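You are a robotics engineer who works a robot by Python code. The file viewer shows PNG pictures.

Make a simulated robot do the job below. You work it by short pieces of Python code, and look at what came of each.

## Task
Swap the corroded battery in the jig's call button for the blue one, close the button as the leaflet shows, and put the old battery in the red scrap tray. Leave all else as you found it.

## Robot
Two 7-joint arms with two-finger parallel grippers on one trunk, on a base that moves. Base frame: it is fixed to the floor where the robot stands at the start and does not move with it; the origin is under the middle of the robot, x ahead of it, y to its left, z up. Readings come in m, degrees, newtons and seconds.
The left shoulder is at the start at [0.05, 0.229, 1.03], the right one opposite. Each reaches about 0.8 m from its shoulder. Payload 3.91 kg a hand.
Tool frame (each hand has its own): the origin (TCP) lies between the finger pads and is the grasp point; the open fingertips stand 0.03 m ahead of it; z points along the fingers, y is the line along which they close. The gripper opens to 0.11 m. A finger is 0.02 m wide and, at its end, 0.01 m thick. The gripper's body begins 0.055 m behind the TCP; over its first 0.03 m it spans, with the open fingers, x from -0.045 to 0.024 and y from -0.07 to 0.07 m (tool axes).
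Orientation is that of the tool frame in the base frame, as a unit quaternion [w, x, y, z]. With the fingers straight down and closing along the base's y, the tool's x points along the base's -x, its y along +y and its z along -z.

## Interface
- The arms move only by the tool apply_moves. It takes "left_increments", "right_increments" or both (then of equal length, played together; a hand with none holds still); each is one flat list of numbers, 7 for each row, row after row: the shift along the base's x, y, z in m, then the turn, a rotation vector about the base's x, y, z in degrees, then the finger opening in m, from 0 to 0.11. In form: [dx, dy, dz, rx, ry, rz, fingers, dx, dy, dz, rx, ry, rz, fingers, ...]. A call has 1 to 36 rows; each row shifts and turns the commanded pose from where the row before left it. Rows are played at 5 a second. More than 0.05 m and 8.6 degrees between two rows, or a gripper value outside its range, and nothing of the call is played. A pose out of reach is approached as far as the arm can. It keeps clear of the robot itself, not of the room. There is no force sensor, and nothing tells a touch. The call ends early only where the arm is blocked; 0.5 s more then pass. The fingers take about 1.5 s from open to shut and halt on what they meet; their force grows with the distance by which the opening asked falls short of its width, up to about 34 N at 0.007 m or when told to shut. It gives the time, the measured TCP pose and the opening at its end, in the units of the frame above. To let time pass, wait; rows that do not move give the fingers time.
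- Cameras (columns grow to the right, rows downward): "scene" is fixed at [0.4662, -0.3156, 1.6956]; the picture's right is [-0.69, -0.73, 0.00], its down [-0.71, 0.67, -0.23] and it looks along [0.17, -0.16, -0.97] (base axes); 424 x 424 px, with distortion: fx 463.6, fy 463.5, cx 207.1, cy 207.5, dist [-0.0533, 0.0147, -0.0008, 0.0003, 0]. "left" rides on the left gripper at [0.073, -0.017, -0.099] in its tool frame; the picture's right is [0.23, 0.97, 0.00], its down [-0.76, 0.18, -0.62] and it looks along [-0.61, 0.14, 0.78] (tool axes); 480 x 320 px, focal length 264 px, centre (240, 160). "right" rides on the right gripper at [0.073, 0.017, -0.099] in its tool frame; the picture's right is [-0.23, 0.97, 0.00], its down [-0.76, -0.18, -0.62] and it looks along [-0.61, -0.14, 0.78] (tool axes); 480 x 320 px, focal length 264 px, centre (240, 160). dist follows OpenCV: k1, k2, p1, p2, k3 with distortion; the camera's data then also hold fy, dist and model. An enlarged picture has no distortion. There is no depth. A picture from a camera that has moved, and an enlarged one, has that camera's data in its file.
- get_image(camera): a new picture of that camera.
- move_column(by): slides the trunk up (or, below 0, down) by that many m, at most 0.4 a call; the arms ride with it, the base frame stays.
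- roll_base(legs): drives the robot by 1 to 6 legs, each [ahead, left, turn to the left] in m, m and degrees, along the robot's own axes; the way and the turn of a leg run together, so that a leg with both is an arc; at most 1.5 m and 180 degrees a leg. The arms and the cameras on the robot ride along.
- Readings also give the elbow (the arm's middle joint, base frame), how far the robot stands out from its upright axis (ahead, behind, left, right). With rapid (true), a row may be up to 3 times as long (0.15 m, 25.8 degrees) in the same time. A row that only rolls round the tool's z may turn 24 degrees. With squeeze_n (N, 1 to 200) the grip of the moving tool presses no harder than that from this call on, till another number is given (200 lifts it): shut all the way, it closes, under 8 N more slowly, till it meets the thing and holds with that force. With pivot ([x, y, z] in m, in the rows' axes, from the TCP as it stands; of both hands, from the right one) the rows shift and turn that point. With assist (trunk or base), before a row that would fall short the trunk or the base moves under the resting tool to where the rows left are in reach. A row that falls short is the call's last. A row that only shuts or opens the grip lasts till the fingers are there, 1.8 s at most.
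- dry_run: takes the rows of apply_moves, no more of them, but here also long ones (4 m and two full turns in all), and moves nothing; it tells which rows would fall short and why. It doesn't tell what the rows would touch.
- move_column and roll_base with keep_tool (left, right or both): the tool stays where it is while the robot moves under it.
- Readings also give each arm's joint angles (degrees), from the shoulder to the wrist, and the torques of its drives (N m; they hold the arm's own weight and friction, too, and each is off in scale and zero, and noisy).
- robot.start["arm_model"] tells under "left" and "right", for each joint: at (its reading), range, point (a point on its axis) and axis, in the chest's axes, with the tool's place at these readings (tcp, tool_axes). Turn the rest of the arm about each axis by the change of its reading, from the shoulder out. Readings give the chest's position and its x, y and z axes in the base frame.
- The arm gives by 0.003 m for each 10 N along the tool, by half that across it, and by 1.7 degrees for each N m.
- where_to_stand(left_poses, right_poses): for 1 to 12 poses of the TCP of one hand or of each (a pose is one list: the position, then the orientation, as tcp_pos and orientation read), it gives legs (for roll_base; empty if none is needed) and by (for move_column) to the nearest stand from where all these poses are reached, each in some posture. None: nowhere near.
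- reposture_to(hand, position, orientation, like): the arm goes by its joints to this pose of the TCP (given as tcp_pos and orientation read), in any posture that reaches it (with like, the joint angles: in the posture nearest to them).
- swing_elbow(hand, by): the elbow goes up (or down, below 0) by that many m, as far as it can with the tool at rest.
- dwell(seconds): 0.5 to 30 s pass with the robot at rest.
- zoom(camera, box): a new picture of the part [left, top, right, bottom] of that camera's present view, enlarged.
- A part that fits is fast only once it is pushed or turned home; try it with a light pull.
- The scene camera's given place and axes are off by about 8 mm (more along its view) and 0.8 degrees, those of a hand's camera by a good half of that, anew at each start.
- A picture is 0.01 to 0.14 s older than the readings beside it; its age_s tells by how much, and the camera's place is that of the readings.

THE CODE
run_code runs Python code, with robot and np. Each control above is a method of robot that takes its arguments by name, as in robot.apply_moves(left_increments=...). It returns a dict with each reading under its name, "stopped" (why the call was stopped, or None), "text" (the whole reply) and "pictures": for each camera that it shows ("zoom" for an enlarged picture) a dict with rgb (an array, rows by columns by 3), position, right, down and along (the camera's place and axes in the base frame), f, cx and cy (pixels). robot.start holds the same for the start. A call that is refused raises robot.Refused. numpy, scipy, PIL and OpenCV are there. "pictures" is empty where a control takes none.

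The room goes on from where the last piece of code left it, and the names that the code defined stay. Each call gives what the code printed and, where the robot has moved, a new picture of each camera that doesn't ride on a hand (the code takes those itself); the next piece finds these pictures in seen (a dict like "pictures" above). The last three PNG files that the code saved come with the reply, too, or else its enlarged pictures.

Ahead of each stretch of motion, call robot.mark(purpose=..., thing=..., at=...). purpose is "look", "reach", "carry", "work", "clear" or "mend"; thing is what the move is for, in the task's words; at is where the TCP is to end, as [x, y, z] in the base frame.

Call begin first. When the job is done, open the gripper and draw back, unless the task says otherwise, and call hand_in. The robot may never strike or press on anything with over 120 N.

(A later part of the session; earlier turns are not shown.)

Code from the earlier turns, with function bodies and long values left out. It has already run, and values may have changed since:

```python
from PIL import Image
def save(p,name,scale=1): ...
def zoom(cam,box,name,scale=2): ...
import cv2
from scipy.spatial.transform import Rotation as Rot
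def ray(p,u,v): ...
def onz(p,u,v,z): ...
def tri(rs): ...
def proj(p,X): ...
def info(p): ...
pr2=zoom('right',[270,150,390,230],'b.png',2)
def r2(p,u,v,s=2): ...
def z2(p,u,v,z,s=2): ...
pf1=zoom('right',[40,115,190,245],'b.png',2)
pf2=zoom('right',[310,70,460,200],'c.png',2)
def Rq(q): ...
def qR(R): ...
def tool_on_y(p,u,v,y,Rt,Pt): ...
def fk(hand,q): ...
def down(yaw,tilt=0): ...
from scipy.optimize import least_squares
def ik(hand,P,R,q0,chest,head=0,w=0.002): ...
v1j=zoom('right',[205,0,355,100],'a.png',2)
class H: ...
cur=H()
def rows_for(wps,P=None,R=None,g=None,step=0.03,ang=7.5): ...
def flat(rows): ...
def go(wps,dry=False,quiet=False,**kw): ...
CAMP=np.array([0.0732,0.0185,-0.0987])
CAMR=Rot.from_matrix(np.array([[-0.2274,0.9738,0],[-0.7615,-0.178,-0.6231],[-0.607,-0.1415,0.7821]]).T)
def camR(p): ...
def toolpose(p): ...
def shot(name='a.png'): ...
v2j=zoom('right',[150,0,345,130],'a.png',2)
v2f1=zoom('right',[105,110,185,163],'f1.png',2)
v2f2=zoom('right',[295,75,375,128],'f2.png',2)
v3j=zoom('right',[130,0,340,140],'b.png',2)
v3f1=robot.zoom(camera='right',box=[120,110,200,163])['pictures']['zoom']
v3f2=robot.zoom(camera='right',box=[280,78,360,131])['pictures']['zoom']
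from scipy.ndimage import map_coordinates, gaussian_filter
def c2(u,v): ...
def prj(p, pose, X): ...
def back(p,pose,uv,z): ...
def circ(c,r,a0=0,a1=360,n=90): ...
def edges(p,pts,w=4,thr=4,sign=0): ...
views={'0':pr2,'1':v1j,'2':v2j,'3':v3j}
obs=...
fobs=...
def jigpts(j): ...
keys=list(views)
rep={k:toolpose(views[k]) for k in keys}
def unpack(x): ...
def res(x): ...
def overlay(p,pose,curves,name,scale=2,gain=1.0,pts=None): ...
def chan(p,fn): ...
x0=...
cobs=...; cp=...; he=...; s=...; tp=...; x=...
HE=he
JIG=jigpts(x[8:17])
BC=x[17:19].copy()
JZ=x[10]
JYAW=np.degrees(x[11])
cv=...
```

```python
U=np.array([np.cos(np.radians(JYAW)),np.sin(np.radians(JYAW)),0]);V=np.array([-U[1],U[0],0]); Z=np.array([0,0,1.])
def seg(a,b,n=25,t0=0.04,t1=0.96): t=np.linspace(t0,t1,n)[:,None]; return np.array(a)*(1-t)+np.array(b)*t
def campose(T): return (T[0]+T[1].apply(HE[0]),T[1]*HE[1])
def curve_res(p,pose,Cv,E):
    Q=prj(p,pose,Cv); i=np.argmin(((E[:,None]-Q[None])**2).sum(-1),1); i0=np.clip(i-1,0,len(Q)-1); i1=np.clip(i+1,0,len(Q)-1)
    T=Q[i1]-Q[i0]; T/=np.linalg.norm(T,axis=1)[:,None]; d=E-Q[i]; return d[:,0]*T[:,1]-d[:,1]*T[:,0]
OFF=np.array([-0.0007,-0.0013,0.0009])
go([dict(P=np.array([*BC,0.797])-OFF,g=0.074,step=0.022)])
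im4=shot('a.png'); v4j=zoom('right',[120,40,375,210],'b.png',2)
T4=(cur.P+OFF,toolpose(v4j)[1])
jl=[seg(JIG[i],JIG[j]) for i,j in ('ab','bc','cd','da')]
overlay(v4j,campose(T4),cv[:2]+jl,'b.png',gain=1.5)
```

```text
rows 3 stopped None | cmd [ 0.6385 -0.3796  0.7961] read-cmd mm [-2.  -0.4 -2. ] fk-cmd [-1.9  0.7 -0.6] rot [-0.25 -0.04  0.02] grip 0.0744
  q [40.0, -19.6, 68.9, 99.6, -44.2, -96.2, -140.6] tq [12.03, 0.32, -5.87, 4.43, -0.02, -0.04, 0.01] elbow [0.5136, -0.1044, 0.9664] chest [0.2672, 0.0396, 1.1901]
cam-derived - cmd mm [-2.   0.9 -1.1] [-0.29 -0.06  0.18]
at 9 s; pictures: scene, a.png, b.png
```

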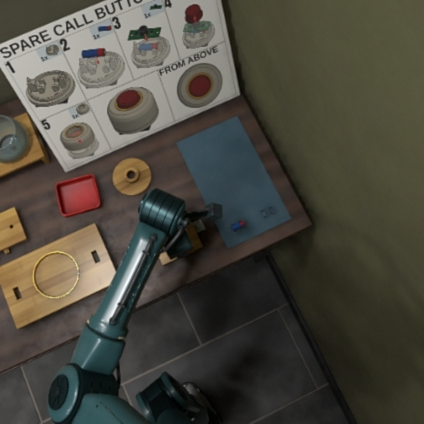

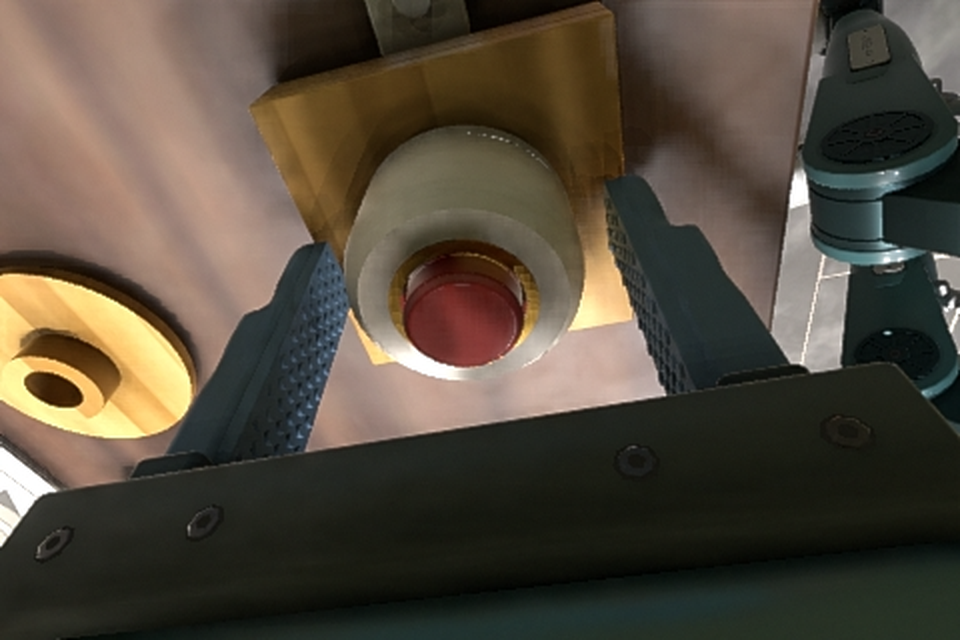

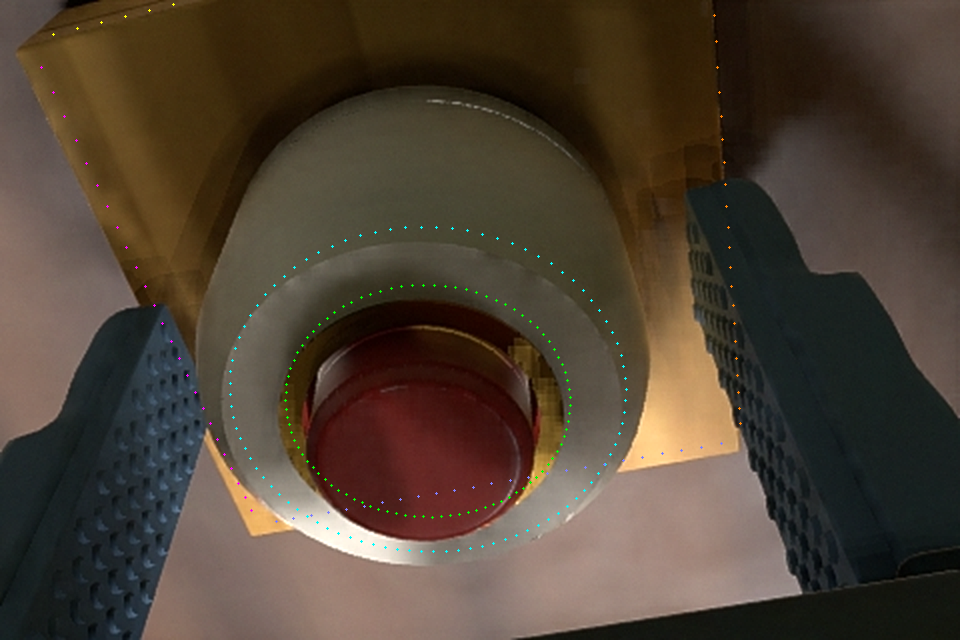

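```python
def locate(p0,pts=(),curves=(),T0=None,sig_rot=0.12,show=True):
    # pts: (picture, 3D point, (u,v) in the 2x picture); curves: (picture, 3D polyline, edge points)
    Tr=toolpose(p0); T0=T0 or Tr
    def f(d):
        T=(T0[0]+d[:3],Rot.from_rotvec(d[3:])*Tr[1]); cpz=campose(T); r=[]
        for p,X,uv in pts: r+=list((prj(p,cpz,X)-c2(*uv))/0.6)
        for p,Cv,E in curves:
            if len(E): r+=list(curve_res(p,cpz,Cv,E)/1.2)
        return np.r_[r,d[:3]/0.01,d[3:]/np.radians(sig_rot)]
    s=least_squares(f,np.zeros(6),x_scale=0.001,loss='soft_l1'); d=s.x
    T=(T0[0]+d[:3],Rot.from_rotvec(d[3:])*Tr[1])
    if show:
        rel=T[0]-[*BC,0]
        print('tool',T[0],'true-cmd mm',np.round((T[0]-cur.P)*1e3,2),'rot-cmd',np.round((T[1]*cur.R.inv()).as_rotvec(degrees=True),2),'uv mm',np.round([rel@U*1e3,rel@V*1e3],2),'res',np.round(s.fun[:2*len(pts)],1),'rms',np.round(np.sqrt(np.mean(s.fun**2)),2))
    return T
T4=locate(v4j,[(v4j,JIG['b'],(17,51)),(v4j,JIG['a'],(250,535)),(v4j,JIG['d'],(738,452)),(im4,JIG['c'],(612,12))])
cT=circ([*BC,0.7923],0.0246,n=200)
E=edges(v4j,prj(v4j,campose(T4),cT[::3]),w=3,thr=2)
T4b=locate(v4j,[(v4j,JIG['b'],(17,51)),(v4j,JIG['a'],(250,535)),(v4j,JIG['d'],(738,452)),(im4,JIG['c'],(612,12))],[(v4j,cT,E)])
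overlay(v4j,campose(T4),cv[:2]+jl+[circ([*BC,0.7615],0.0298)],'b.png',gain=1.5)
```

```text
tool [ 0.6366 -0.3809  0.7945] true-cmd mm [-1.85 -1.32 -1.59] rot-cmd [-0.32 -0.08  0.23] uv mm [-1.09 -0.37] res [-0.5 -0.4  0.6  0.4  0.2 -0.7 -0.2  1.9] rms 0.61
tool [ 0.6368 -0.381   0.7946] true-cmd mm [-1.68 -1.41 -1.53] rot-cmd [-0.25 -0.    0.23] uv mm [-0.9  -0.41] res [ 0.2 -0.5  1.2  0.2  0.7 -1.2  0.2  1.7] rms 0.53
at 9 s; pictures: b.png
```

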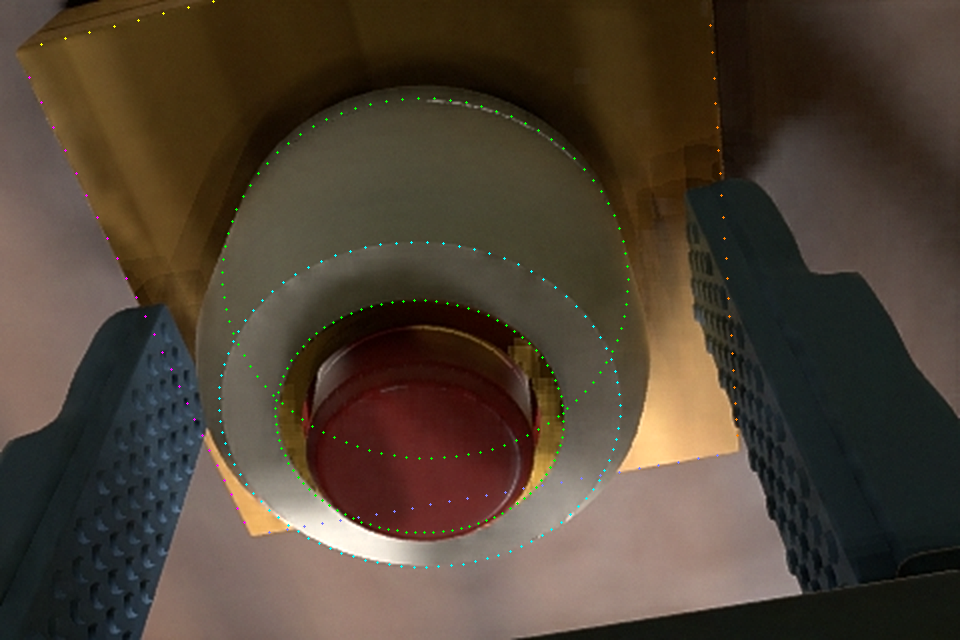

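```python
go([dict(P=cur.P+0.001*U+0.0004*V+0.001*Z,g=0.064),dict(g=0.0)],squeeze_n=25)
v5j=zoom('right',[110,0,395,190],'a.png',2)
P_cover=cur.P.copy()
robot.mark(purpose='work',thing="call button's cover",at=list(map(float,cur.P+0.014*Z)))
go([dict(P=cur.P+0.014*Z,step=0.0035)])
v6j=zoom('right',[110,0,395,190],'b.png',2)
```

```text
rows 2 stopped None | cmd [ 0.6395 -0.3795  0.7971] read-cmd mm [-1.7  0.3 -2. ] fk-cmd [-2.1  0.8 -0.2] rot [-0.13  0.19  0.02] grip 0.0581
  q [40.2, -19.5, 68.8, 99.5, -44.4, -96.5, -140.4] tq [12.54, 0.69, -6.42, 4.52, 0.0, 0.01, -0.06] elbow [0.5132, -0.1068, 0.9654] chest [0.2672, 0.0397, 1.1901]
rows 4 stopped None | cmd [ 0.6395 -0.3795  0.8111] read-cmd mm [ 0.3  0.1 -2.1] fk-cmd [-0.4  0.8 -0.6] rot [-0.13  0.19  0.02] grip 0.0581
  q [41.0, -19.5, 67.8, 100.9, -45.3, -98.4, -140.9] tq [13.18, 1.08, -6.31, 4.53, -0.07, -0.04, 0.04] elbow [0.519, -0.1053, 0.9699] chest [0.2673, 0.0396, 1.1901]
at 12 s; pictures: scene, a.png, b.png
```

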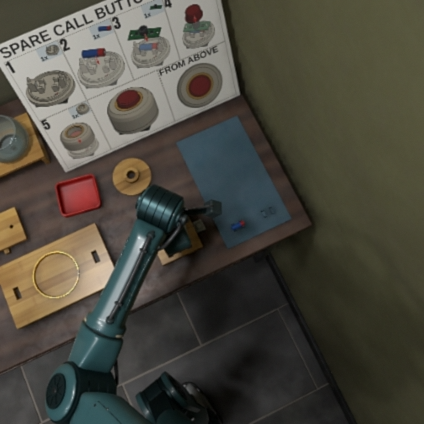

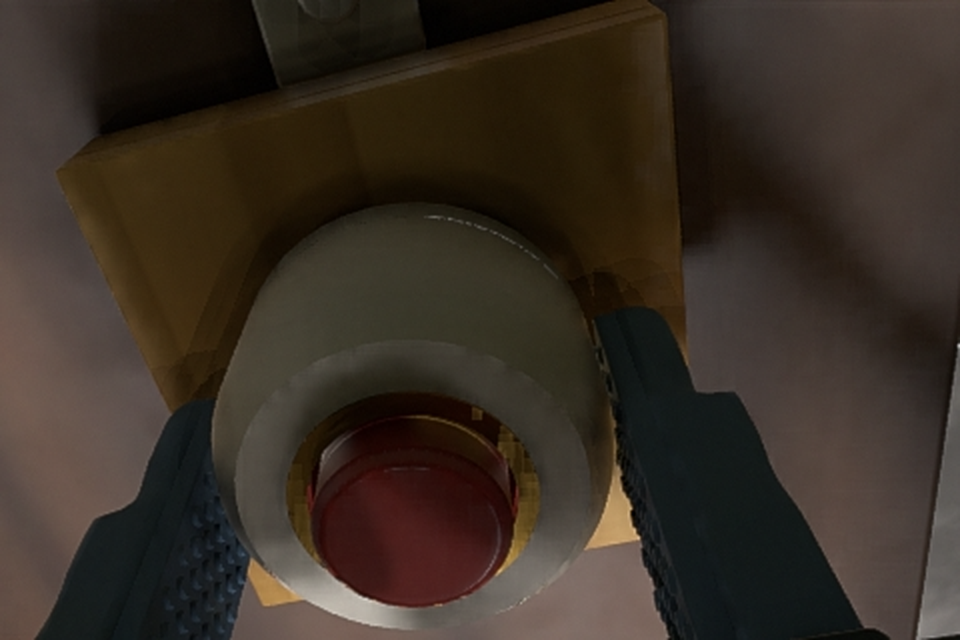

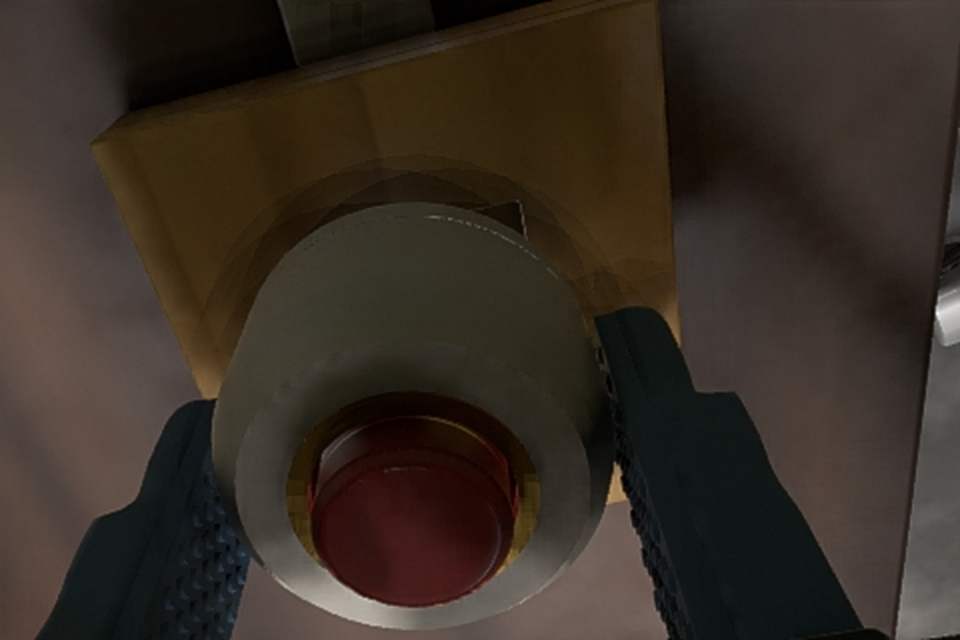

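```python
T5=locate(v5j,[(v5j,JIG['b'],(56,172)),(v5j,JIG['a'],(262,606)),(v5j,JIG['c'],(666,14))])
T6=locate(v6j,[(v6j,JIG['b'],(91,146)),(v6j,JIG['c'],(660,-1))],[(v6j,seg(JIG['c'],JIG['d'],100),edges(v6j,prj(v6j,campose((T5[0]+0.014*Z,T5[1])),seg(JIG['c'],JIG['d'],20,0.05,0.45)),w=6,thr=2)),(v6j,seg(JIG['b'],JIG['a'],100),edges(v6j,prj(v6j,campose((T5[0]+0.014*Z,T5[1])),seg(JIG['b'],JIG['a'],20,0.05,0.5)),w=6,thr=2))])
X=back(v6j,campose(T6),c2(521,202),JZ)[0]-[*BC,0]; print('pocket corner uv',X@U,X@V)
def zoomg(cam,box,name,gain=1.0,scale=2,gamma=1.0):
    p=robot.zoom(camera=cam,box=box)['pictures']['zoom']; q=dict(p); q['rgb']=np.clip(255*(p['rgb']/255.*gain)**gamma,0,255).astype(np.uint8); save(q,name,scale); return p
zoomg('scene',[52,112,104,164],'a.png',1.6)
zoomg('scene',[102,80,164,142],'b.png',1.6)
zoomg('right',[200,35,300,102],'c.png',2.2)
```

```text
tool [ 0.638  -0.3806  0.7959] true-cmd mm [ -1.51  -1.12 -15.23] rot-cmd [-0.26  0.02  0.07] uv mm [0.18 0.32] res [-0.2 -0.1  1.6  0.4 -0.4 -0.1] rms 0.61
tool [ 0.6392 -0.3811  0.8086] true-cmd mm [-0.29 -1.63 -2.5 ] rot-cmd [-0.18 -0.01  0.15] uv mm [1.49 0.21] res [-0.6  0.4 -2.1 -0.1] rms 0.38
pocket corner uv -0.02067874520671243 -0.020667950366856855
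at 12 s; pictures: a.png, b.png, c.png
```

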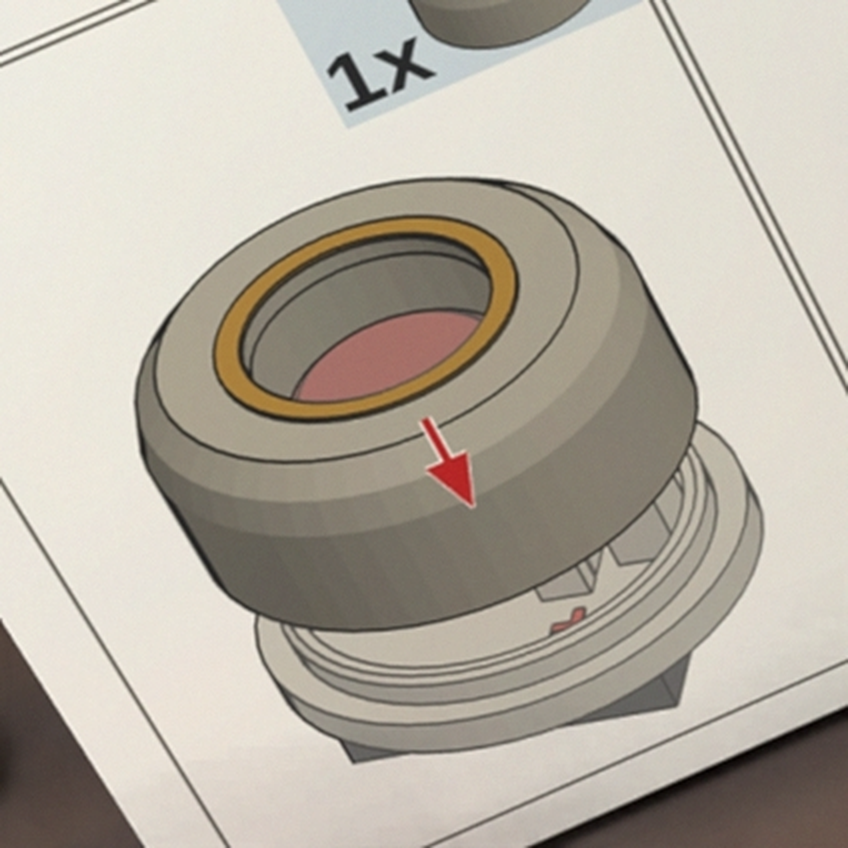

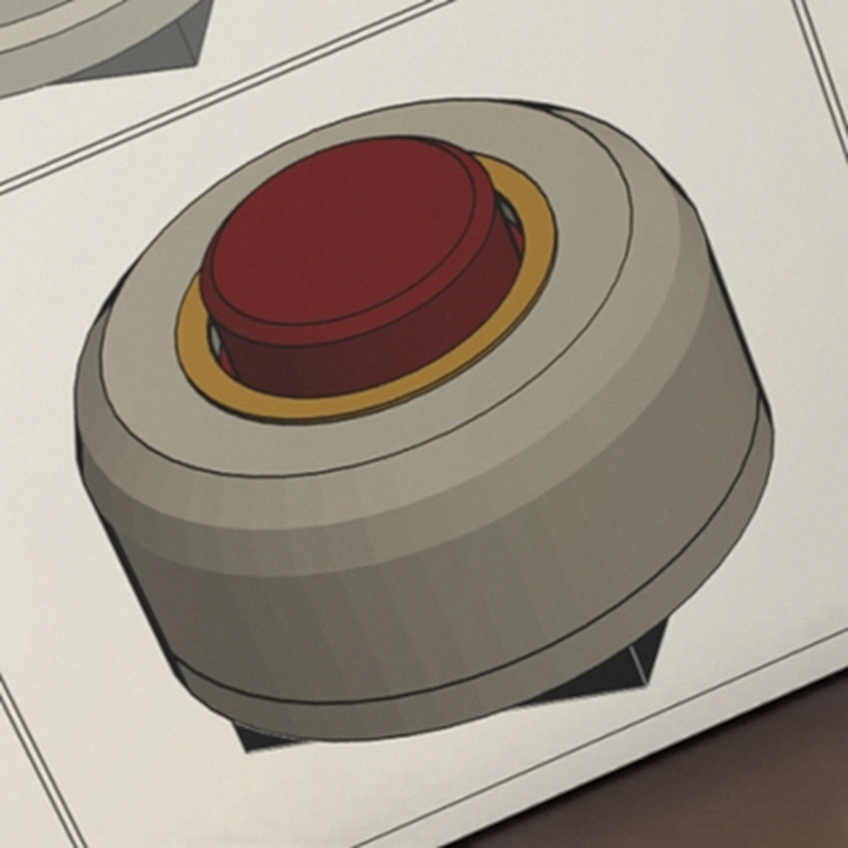

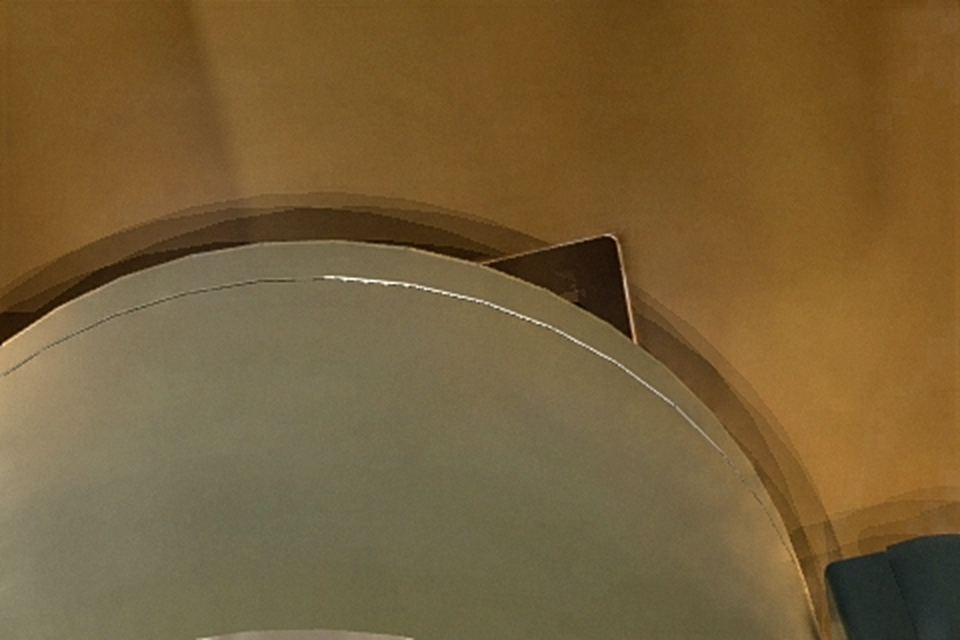

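```python
robot.mark(purpose='work',thing="call button's cover",at=list(map(float,P_cover)))
go([dict(P=P_cover-0.0002*U-0.0005*Z,step=0.003)])
v7j=zoom('right',[110,0,395,190],'a.png',2)
T7=locate(v7j,[(v7j,JIG['b'],(56,172)),(v7j,JIG['a'],(262,606)),(v7j,JIG['c'],(666,14))],show=False)
def track(pA,pB,uv,r=14,s=14):
    A=cv2.cvtColor(cv2.resize(pA['rgb'],None,fx=2,fy=2,interpolation=cv2.INTER_CUBIC),cv2.COLOR_RGB2GRAY).astype(np.float32)
    B=cv2.cvtColor(cv2.resize(pB['rgb'],None,fx=2,fy=2,interpolation=cv2.INTER_CUBIC),cv2.COLOR_RGB2GRAY).astype(np.float32)
    A=cv2.copyMakeBorder(A,60,60,60,60,cv2.BORDER_REPLICATE);B=cv2.copyMakeBorder(B,60,60,60,60,cv2.BORDER_REPLICATE)
    u,v=int(uv[0])+60,int(uv[1])+60
    M=cv2.matchTemplate(B[v-r-s:v+r+s+1,u-r-s:u+r+s+1],A[v-r:v+r+1,u-r:u+r+1],cv2.TM_CCOEFF_NORMED)
    j,i=np.unravel_index(M.argmax(),M.shape); di=dj=0
    if 0<i<2*s and 0<j<2*s:
        di=0.5*(M[j,i-1]-M[j,i+1])/(M[j,i-1]-2*M[j,i]+M[j,i+1]); dj=0.5*(M[j-1,i]-M[j+1,i])/(M[j-1,i]-2*M[j,i]+M[j+1,i])
    return (uv[0]+i-s+di,uv[1]+j-s+dj),float(M.max())
tr=[track(v5j,v7j,uv) for uv in [(56,172),(262,606),(666,14)]]; print(tr)
T7=locate(v7j,[(v7j,JIG[n],t[0]) for n,t in zip('bac',tr)])
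```

```text
rows 5 stopped None | cmd [ 0.6393 -0.3794  0.7966] read-cmd mm [-1.2  0.9  7.5] fk-cmd [-0.8  1.1  5.2] rot [-0.19 -0.13 -0.07] grip 0.0581
  q [40.4, -19.4, 68.1, 99.9, -44.6, -97.4, -140.3] tq [8.42, 0.09, -3.17, 0.64, 0.4, 0.34, 0.04] elbow [0.5142, -0.1038, 0.9685] chest [0.2662, 0.0402, 1.1886]
[((np.int64(44), np.int64(186)), 0.821458101272583), ((np.float64(270.7824460864067), np.float64(609.2067334800959)), 0.766496479511261), ((np.float64(664.5596171617508), np.float64(8.854394868016243)), 0.72772216796875)]
tool [ 0.6382 -0.3805  0.7928] true-cmd mm [-1.11 -1.1  -3.8 ] rot-cmd [-0.09 -0.08 -1.07] uv mm [0.34 0.46] res [ 1.8 -2.  -2.5  6.6 -0.2  0.2] rms 3.38
at 13 s; pictures: scene, a.png
```

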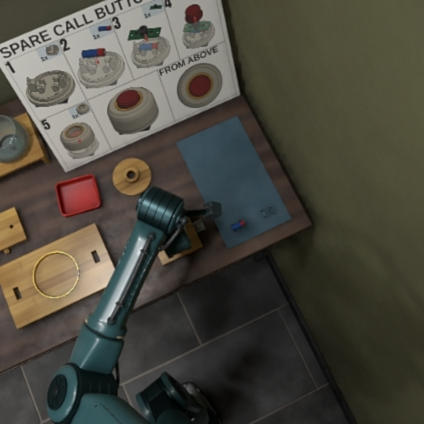

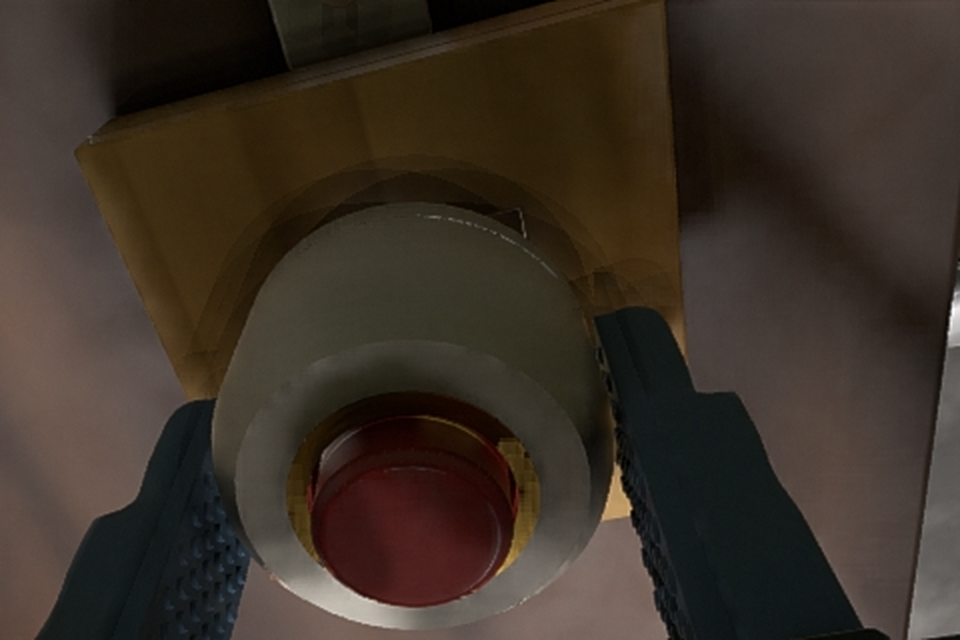

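```python
def jig_curves(p,T,spec,w=5,thr=2):
    out=[]
    for e,t0,t1 in spec:
        E=edges(p,prj(p,campose(T),seg(JIG[e[0]],JIG[e[1]],25,t0,t1)),w=w,thr=thr); out.append((p,seg(JIG[e[0]],JIG[e[1]],200,-0.1,1.1),E))
    return out
PK=np.array([*BC,JZ])-0.02067*(U+V)
im7=shot('c.png')
T7=locate(v7j,[(v7j,JIG['b'],(74,151)),(v7j,PK,(522,209))])
T7=locate(v7j,[(v7j,JIG['b'],(74,151)),(v7j,PK,(522,209))],jig_curves(v7j,T7,[('cd',0.05,0.45),('ba',0.05,0.5),('da',0.03,0.08)]))
T5=locate(v5j,[(v5j,JIG['b'],(56,172)),(v5j,JIG['a'],(262,606)),(v5j,JIG['c'],(666,14))],jig_curves(v5j,T5,[('cd',0.05,0.4),('ba',0.05,0.4),('da',0.03,0.12)]))
overlay(v7j,campose(T7),jl,'a.png',gain=1.8)
zoomg('right',[200,35,300,102],'b.png',2.2)
```

```text
cam-derived - cmd mm [-1.   2.6  7.4] [-0.18 -0.06 -0.01]
tool [ 0.6394 -0.3801  0.8023] true-cmd mm [ 0.09 -0.69  5.67] rot-cmd [-0.18 -0.07  0.04] uv mm [1.36 1.22] res [-0.1  0.5  0.1 -0.6] rms 0.31
tool [ 0.6393 -0.3801  0.8023] true-cmd mm [-0.07 -0.67  5.7 ] rot-cmd [-0.19 -0.06  0.03] uv mm [1.21 1.2 ] res [-0.8  0.9 -0.8 -0.3] rms 0.5
tool [ 0.6379 -0.3805  0.7953] true-cmd mm [-1.41 -1.05 -1.3 ] rot-cmd [-0.36 -0.03  0.1 ] uv mm [0.05 0.42] res [-1.5  0.3  0.7  1.9 -0.1  0.4] rms 0.95
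at 13 s; pictures: c.png, a.png, b.png
```

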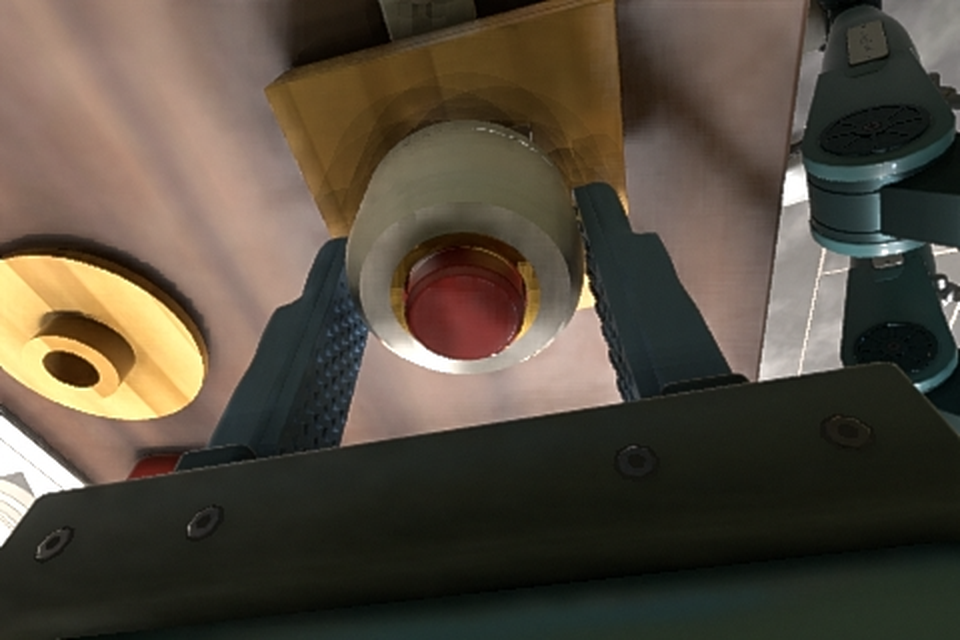

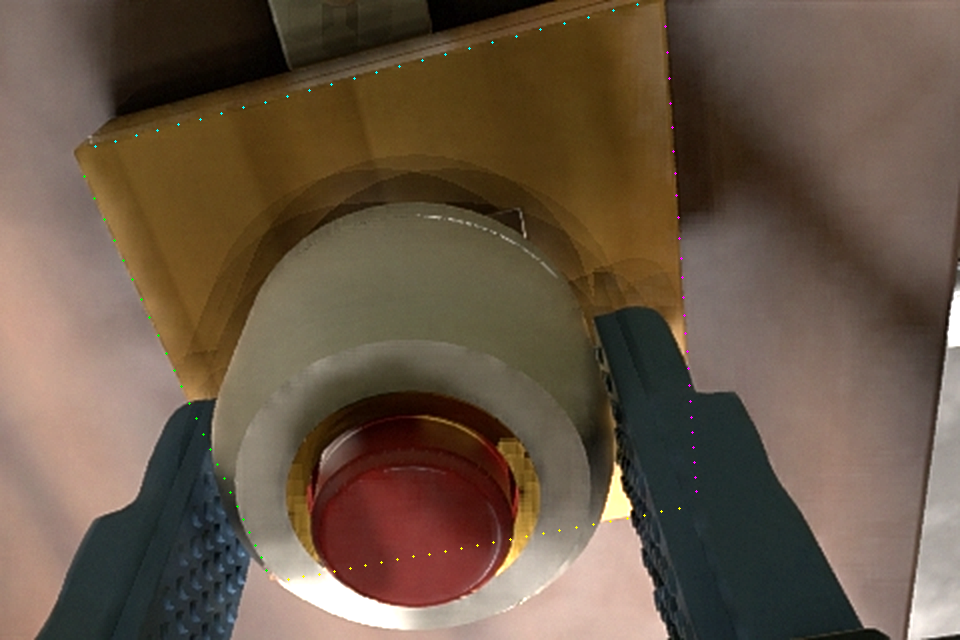

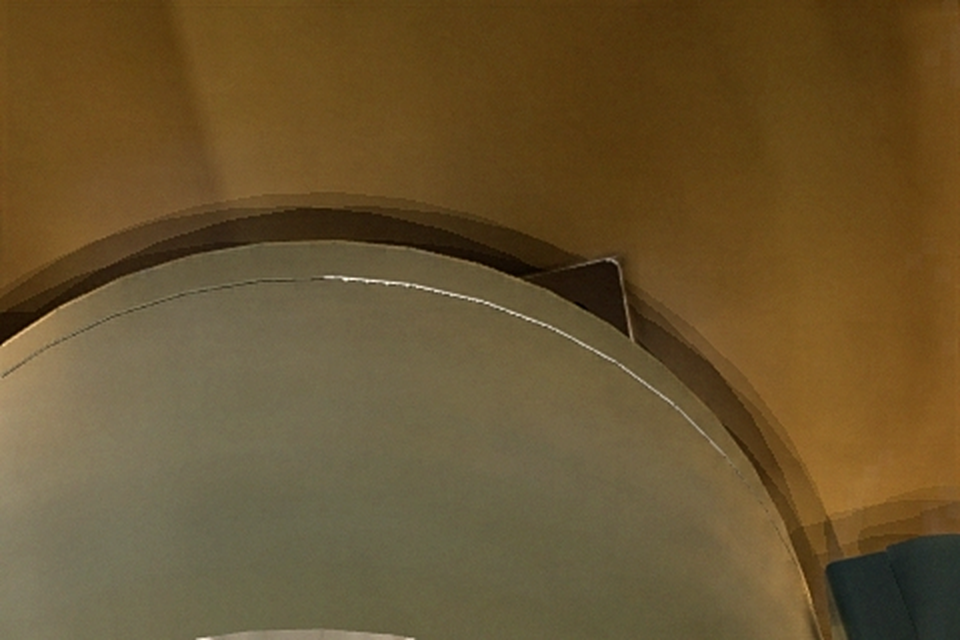

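```python
robot.mark(purpose='mend',thing="call button",at=list(map(float,P_cover-0.0014*U-0.0006*V)))
Pn=P_cover-0.0014*U-0.0006*V; Pn[2]=0.8045
go([dict(P=Pn,n=2)])
v8j=zoom('right',[110,0,395,190],'a.png',2)
tr=[track(v7j,v8j,uv,r=10,s=10) for uv in [(74,151),(522,209)]]; print(tr)
T8=locate(v8j,[(v8j,X,t[0]) for X,t in zip([JIG['b'],PK],tr)])
T8=locate(v8j,[(v8j,X,t[0]) for X,t in zip([JIG['b'],PK],tr)],jig_curves(v8j,T8,[('cd',0.05,0.45),('ba',0.05,0.5),('da',0.03,0.08)]))
overlay(v8j,campose(T8),jl,'a.png',gain=1.8)
```

```text
rows 2 stopped None | cmd [ 0.638  -0.3796  0.8045] read-cmd mm [ 0.2  0.4 -1.4] fk-cmd [-0.5  1.   0. ] rot [-0.23  0.12  0.02] grip 0.0581
  q [40.4, -19.4, 67.9, 100.4, -44.7, -97.8, -140.6] tq [12.56, 1.34, -6.3, 4.89, -0.15, -0.12, -0.01] elbow [0.5142, -0.1038, 0.9685] chest [0.2666, 0.04, 1.1895]
[((np.float64(78.60145485401154), np.float64(152.93664082884789)), 0.7658298015594482), ((np.float64(519.8025773018599), np.float64(215.58993977308273)), 0.6010736227035522)]
tool [ 0.6388 -0.381   0.804 ] true-cmd mm [ 0.77 -1.34 -0.46] rot-cmd [-0.22  0.05  0.15] uv mm [1.01 0.21] res [-0.1  2.2  0.1 -3. ] rms 1.24
tool [ 0.6384 -0.381   0.8028] true-cmd mm [ 0.42 -1.3  -1.68] rot-cmd [-0.23  0.07  0.11] uv mm [0.66 0.14] res [-3.8  5.2 -1.3 -0.2] rms 1.12
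at 14 s; pictures: scene, a.png
```

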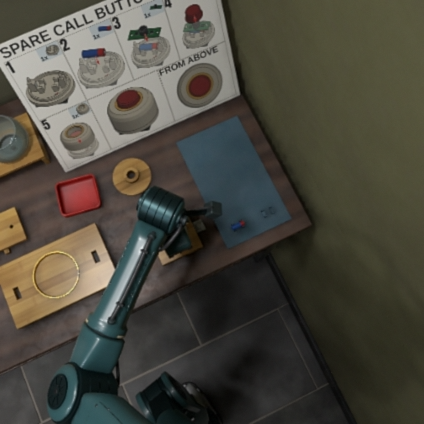

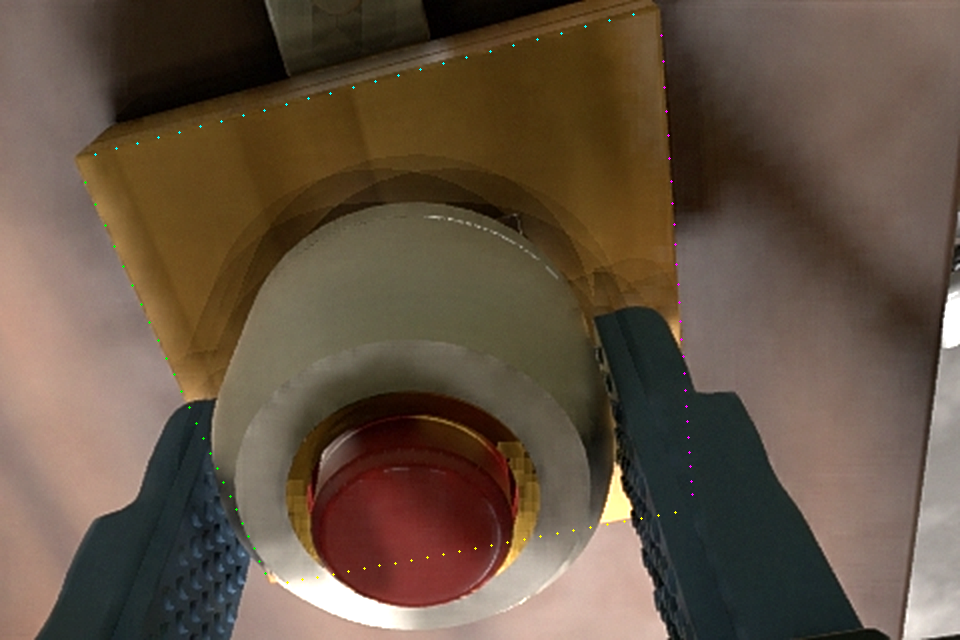

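```python
Pn=cur.P-0.0008*U+0.0002*V
Pd=Pn.copy(); Pd[2]=0.7972
go([dict(P=Pn,n=1),dict(P=Pd,n=4)])
v9j=zoom('right',[110,0,395,190],'a.png',2)
def relocate(p,T,spec,w=8):
    T=(T[0],toolpose(p)[1])
    for ww in (w,3,2):
        T=locate(p,[],jig_curves(p,T,spec,w=ww),T0=T,show=(ww==2))
    return T
SPEC=[('cd',0.05,0.4),('ba',0.05,0.4),('da',0.03,0.12),('bc',0.05,0.95)]
overlay(v9j,campose(T5),jl,'a.png',gain=1.8)
```

```text
rows 5 stopped None | cmd [ 0.6373 -0.3792  0.7972] read-cmd mm [ 0.5  0.9 -0.9] fk-cmd [-1.   0.2 -1.1] rot [-0.23  0.12  0.02] grip 0.0581
  q [39.7, -19.3, 68.3, 99.5, -44.0, -96.7, -140.2] tq [12.24, 0.55, -5.92, 4.73, 0.0, -0.16, -0.09] elbow [0.5158, -0.1051, 0.9662] chest [0.2666, 0.0401, 1.1897]
at 15 s; pictures: scene, a.png
```

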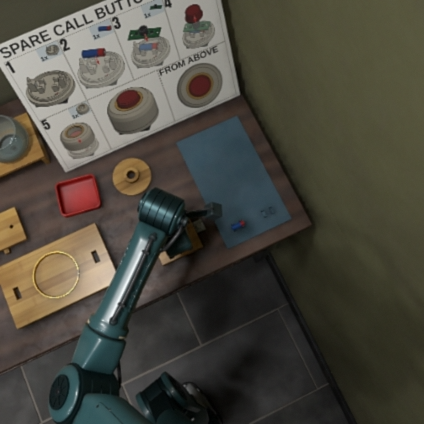

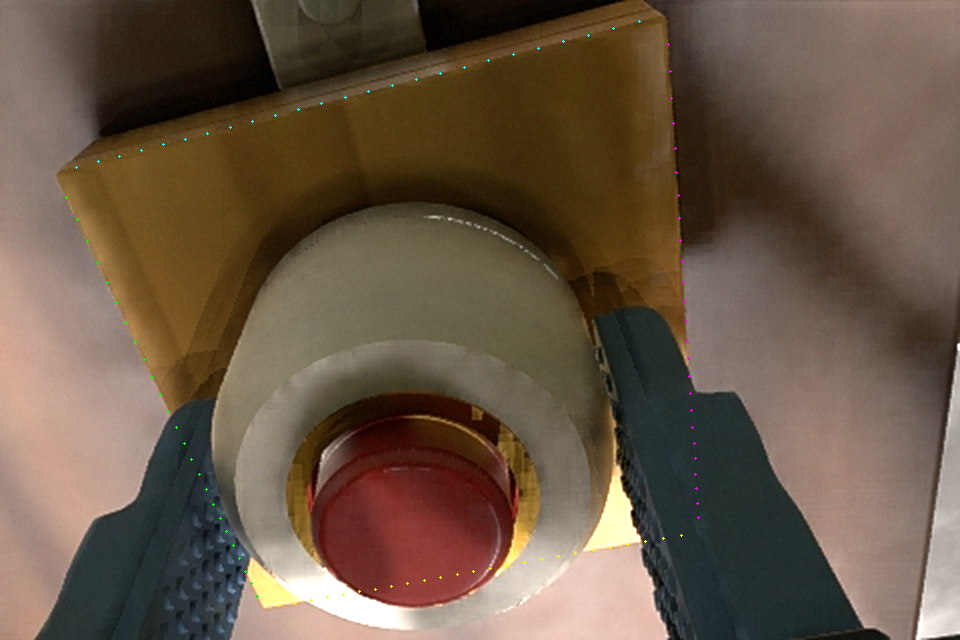

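```python
robot.mark(purpose='work',thing="call button's cover",at=list(map(float,cur.P)))
go([dict(R=down(77),n=3)])
v10=zoomg('right',[110,0,395,190],'a.png',1.6)
zoomg('right',[200,35,300,102],'b.png',2.2)
```

```text
rows 3 stopped None | cmd [ 0.6373 -0.3792  0.7972] read-cmd mm [ 0.1  1.4 -0.8] fk-cmd [-1.1  1.3 -0.9] rot [-0.09 -0.07 -0.24] grip 0.0581
  q [38.8, -19.1, 67.2, 99.7, -43.1, -97.5, -144.3] tq [12.68, 1.47, -6.83, 4.97, -0.09, -0.15, -0.24] elbow [0.5108, -0.1048, 0.9609] chest [0.2668, 0.0399, 1.1896]
at 16 s; pictures: scene, a.png, b.png
```

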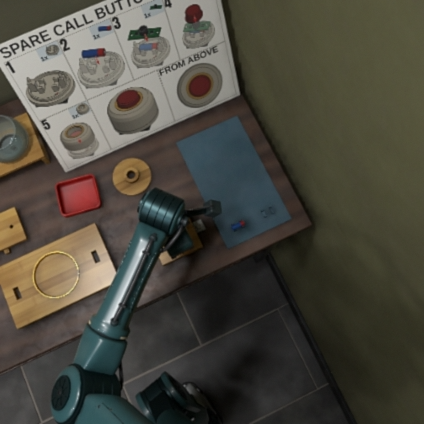

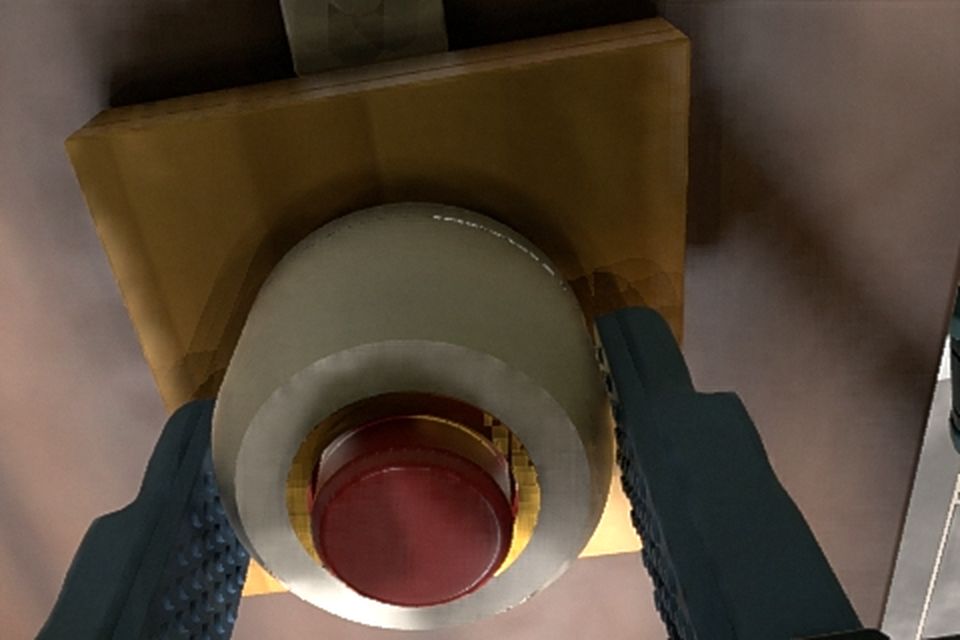

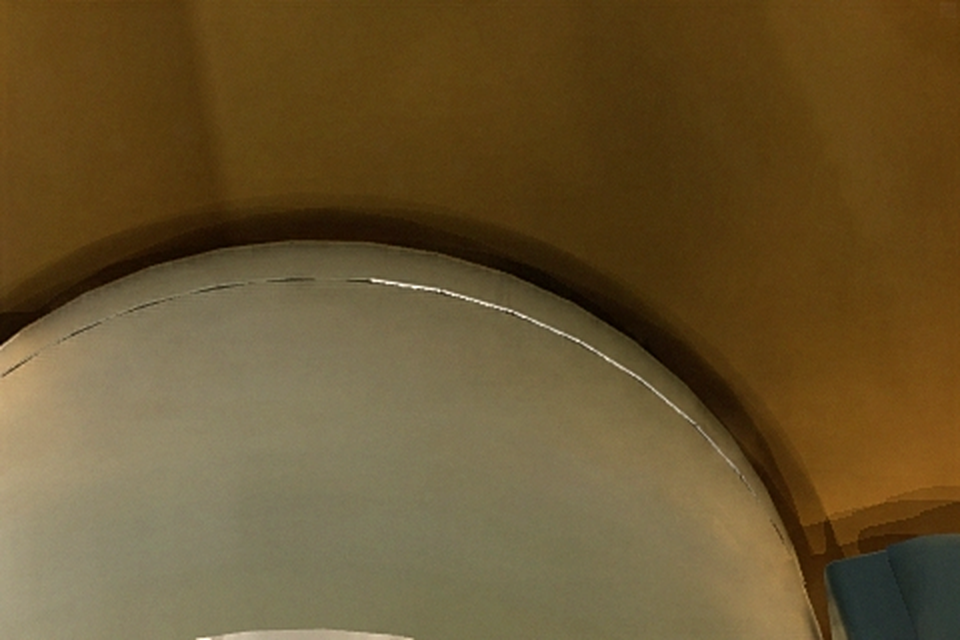

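```python
go([dict(R=down(120))],dry=True)
go([dict(R=down(97),n=5)])
v10=zoomg('right',[110,0,395,190],'a.png',1.6)
zoomg('right',[200,35,300,102],'b.png',2.2)
```

```text
6 every row is in reach
rows 5 stopped None | cmd [ 0.6373 -0.3792  0.7972] read-cmd mm [-0.9  1.1 -0.7] fk-cmd [-0.6 -0.1 -0.7] rot [-0.01  0.16  0.13] grip 0.0581
  q [31.8, -15.4, 58.3, 99.7, -35.6, -102.9, -158.4] tq [12.24, 1.68, -5.78, 5.84, 0.17, 0.4, -0.11] elbow [0.4855, -0.1251, 0.9363] chest [0.267, 0.0392, 1.1881]
at 18 s; pictures: scene, a.png, b.png
```

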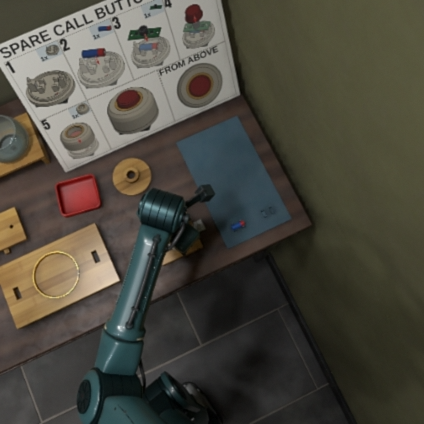

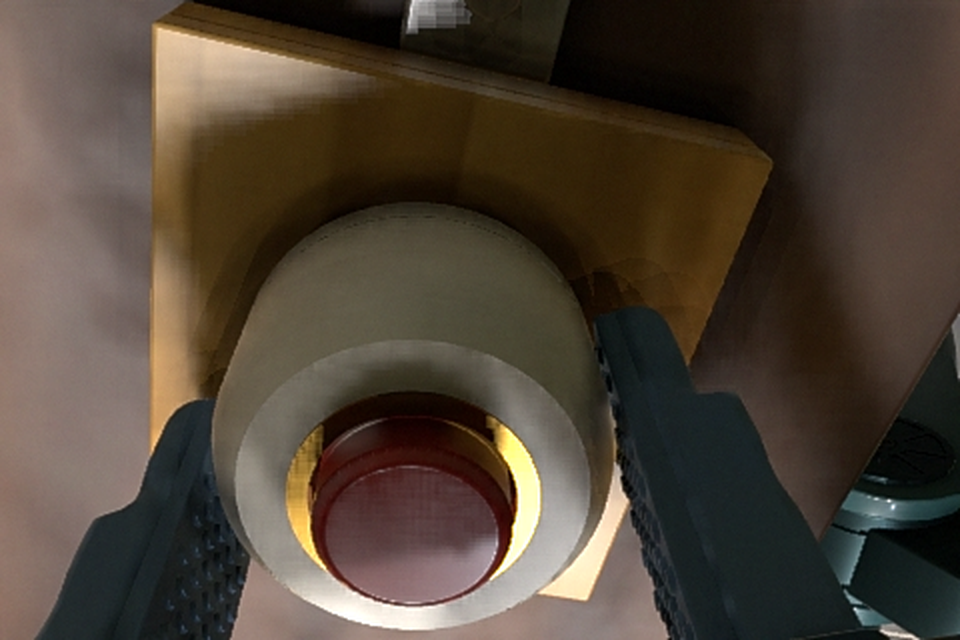

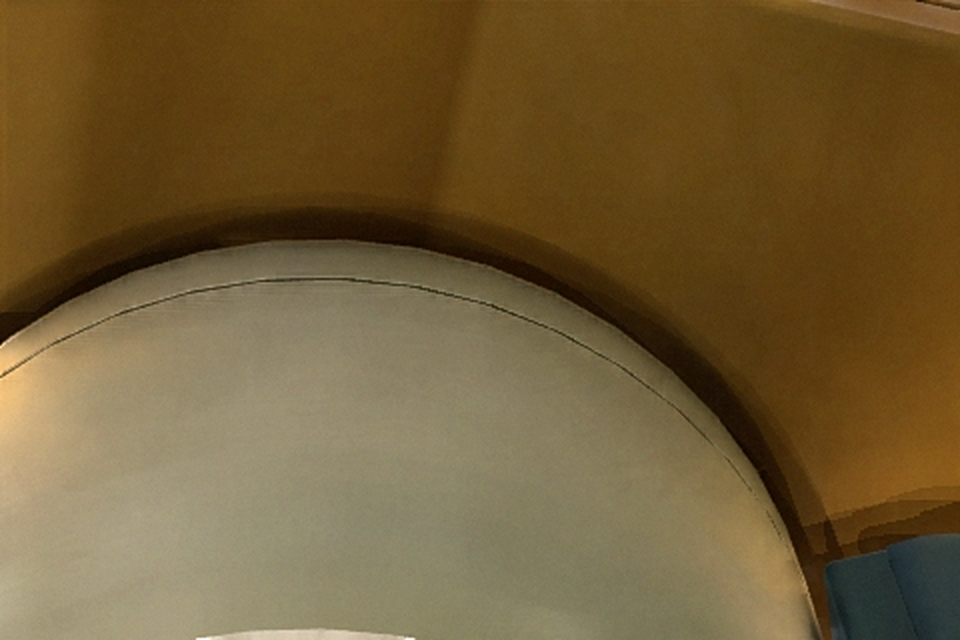

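```python
go([dict(P=cur.P+0.004*Z,n=2)])
v11=zoomg('right',[110,0,395,190],'a.png',1.6)
zoomg('right',[200,35,300,102],'b.png',2.2)
```

```text
rows 2 stopped None | cmd [ 0.6373 -0.3792  0.8012] read-cmd mm [-0.1  0.2 -2.4] fk-cmd [-1.  -0.9 -2.3] rot [-0.   -0.    0.22] grip 0.0581
  q [29.0, -13.5, 54.6, 100.0, -32.2, -105.1, -155.6] tq [13.23, 2.84, -5.98, 6.37, 0.21, 0.34, -0.07] elbow [0.4741, -0.1316, 0.9279] chest [0.2671, 0.039, 1.1886]
at 18 s; pictures: scene, a.png, b.png
```

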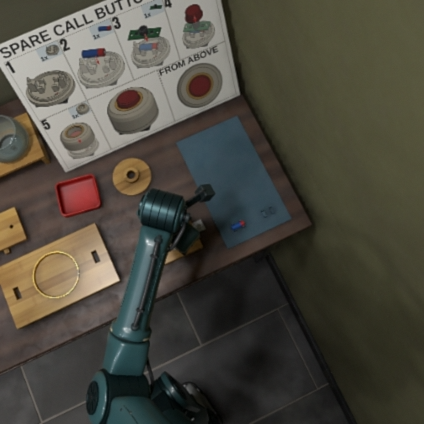

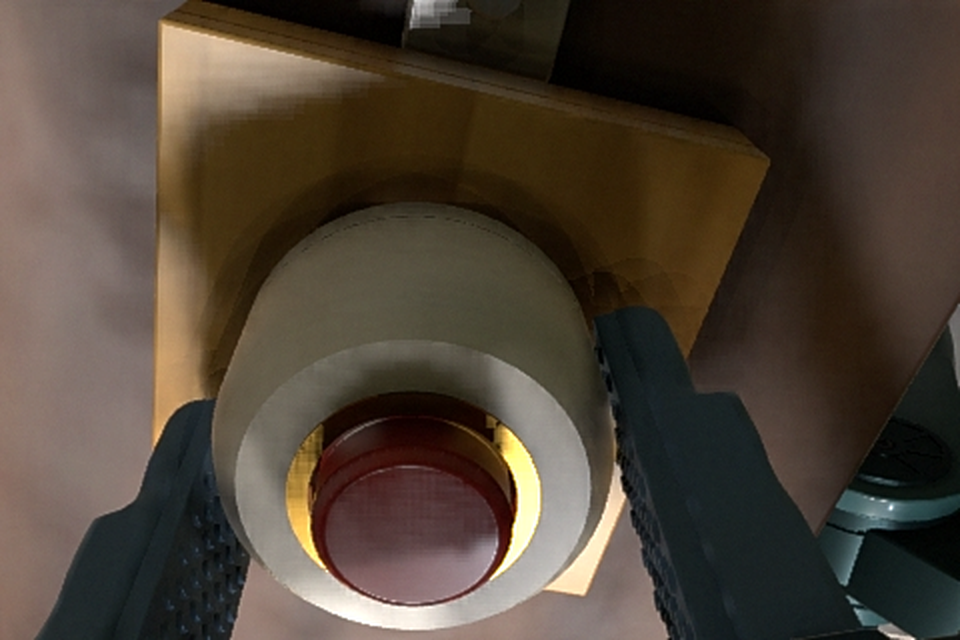

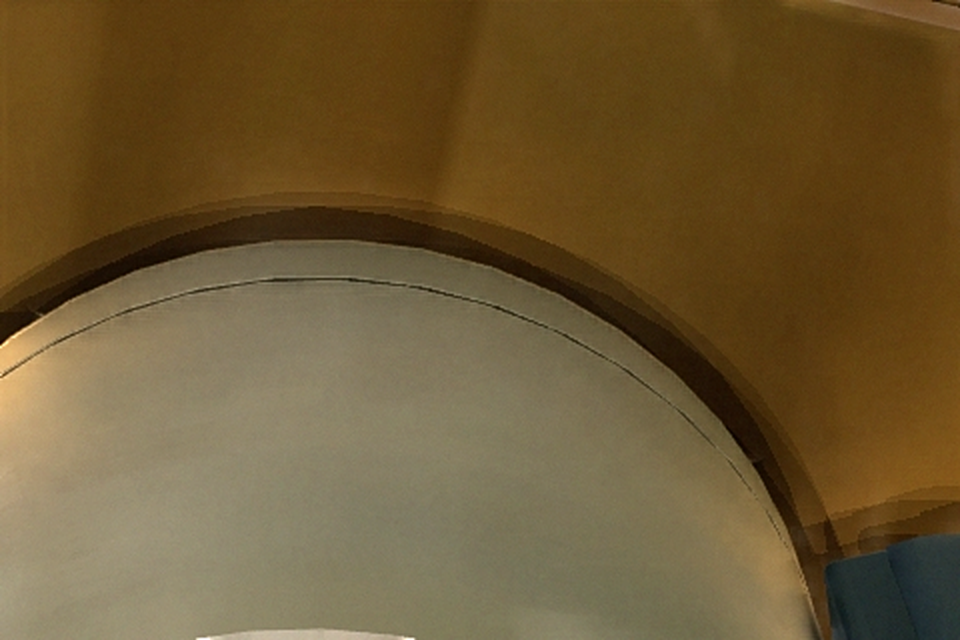

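```python
go([dict(R=down(120),n=6)])
v12=zoomg('right',[110,0,395,190],'a.png',1.6)
zoomg('right',[200,35,300,102],'b.png',2.2)
```

```text
rows 6 stopped None | cmd [ 0.6373 -0.3792  0.8012] read-cmd mm [-0.5  1.3 -1.3] fk-cmd [-1.3 -0.1 -1.9] rot [-0.13  0.47 -0.  ] grip 0.0581
  q [20.1, -5.7, 42.6, 99.9, -19.1, -110.6, -166.9] tq [12.25, 3.44, -4.07, 6.13, 0.43, 0.54, -0.06] elbow [0.4367, -0.1741, 0.9042] chest [0.2667, 0.0391, 1.1885]
at 20 s; pictures: scene, a.png, b.png
```

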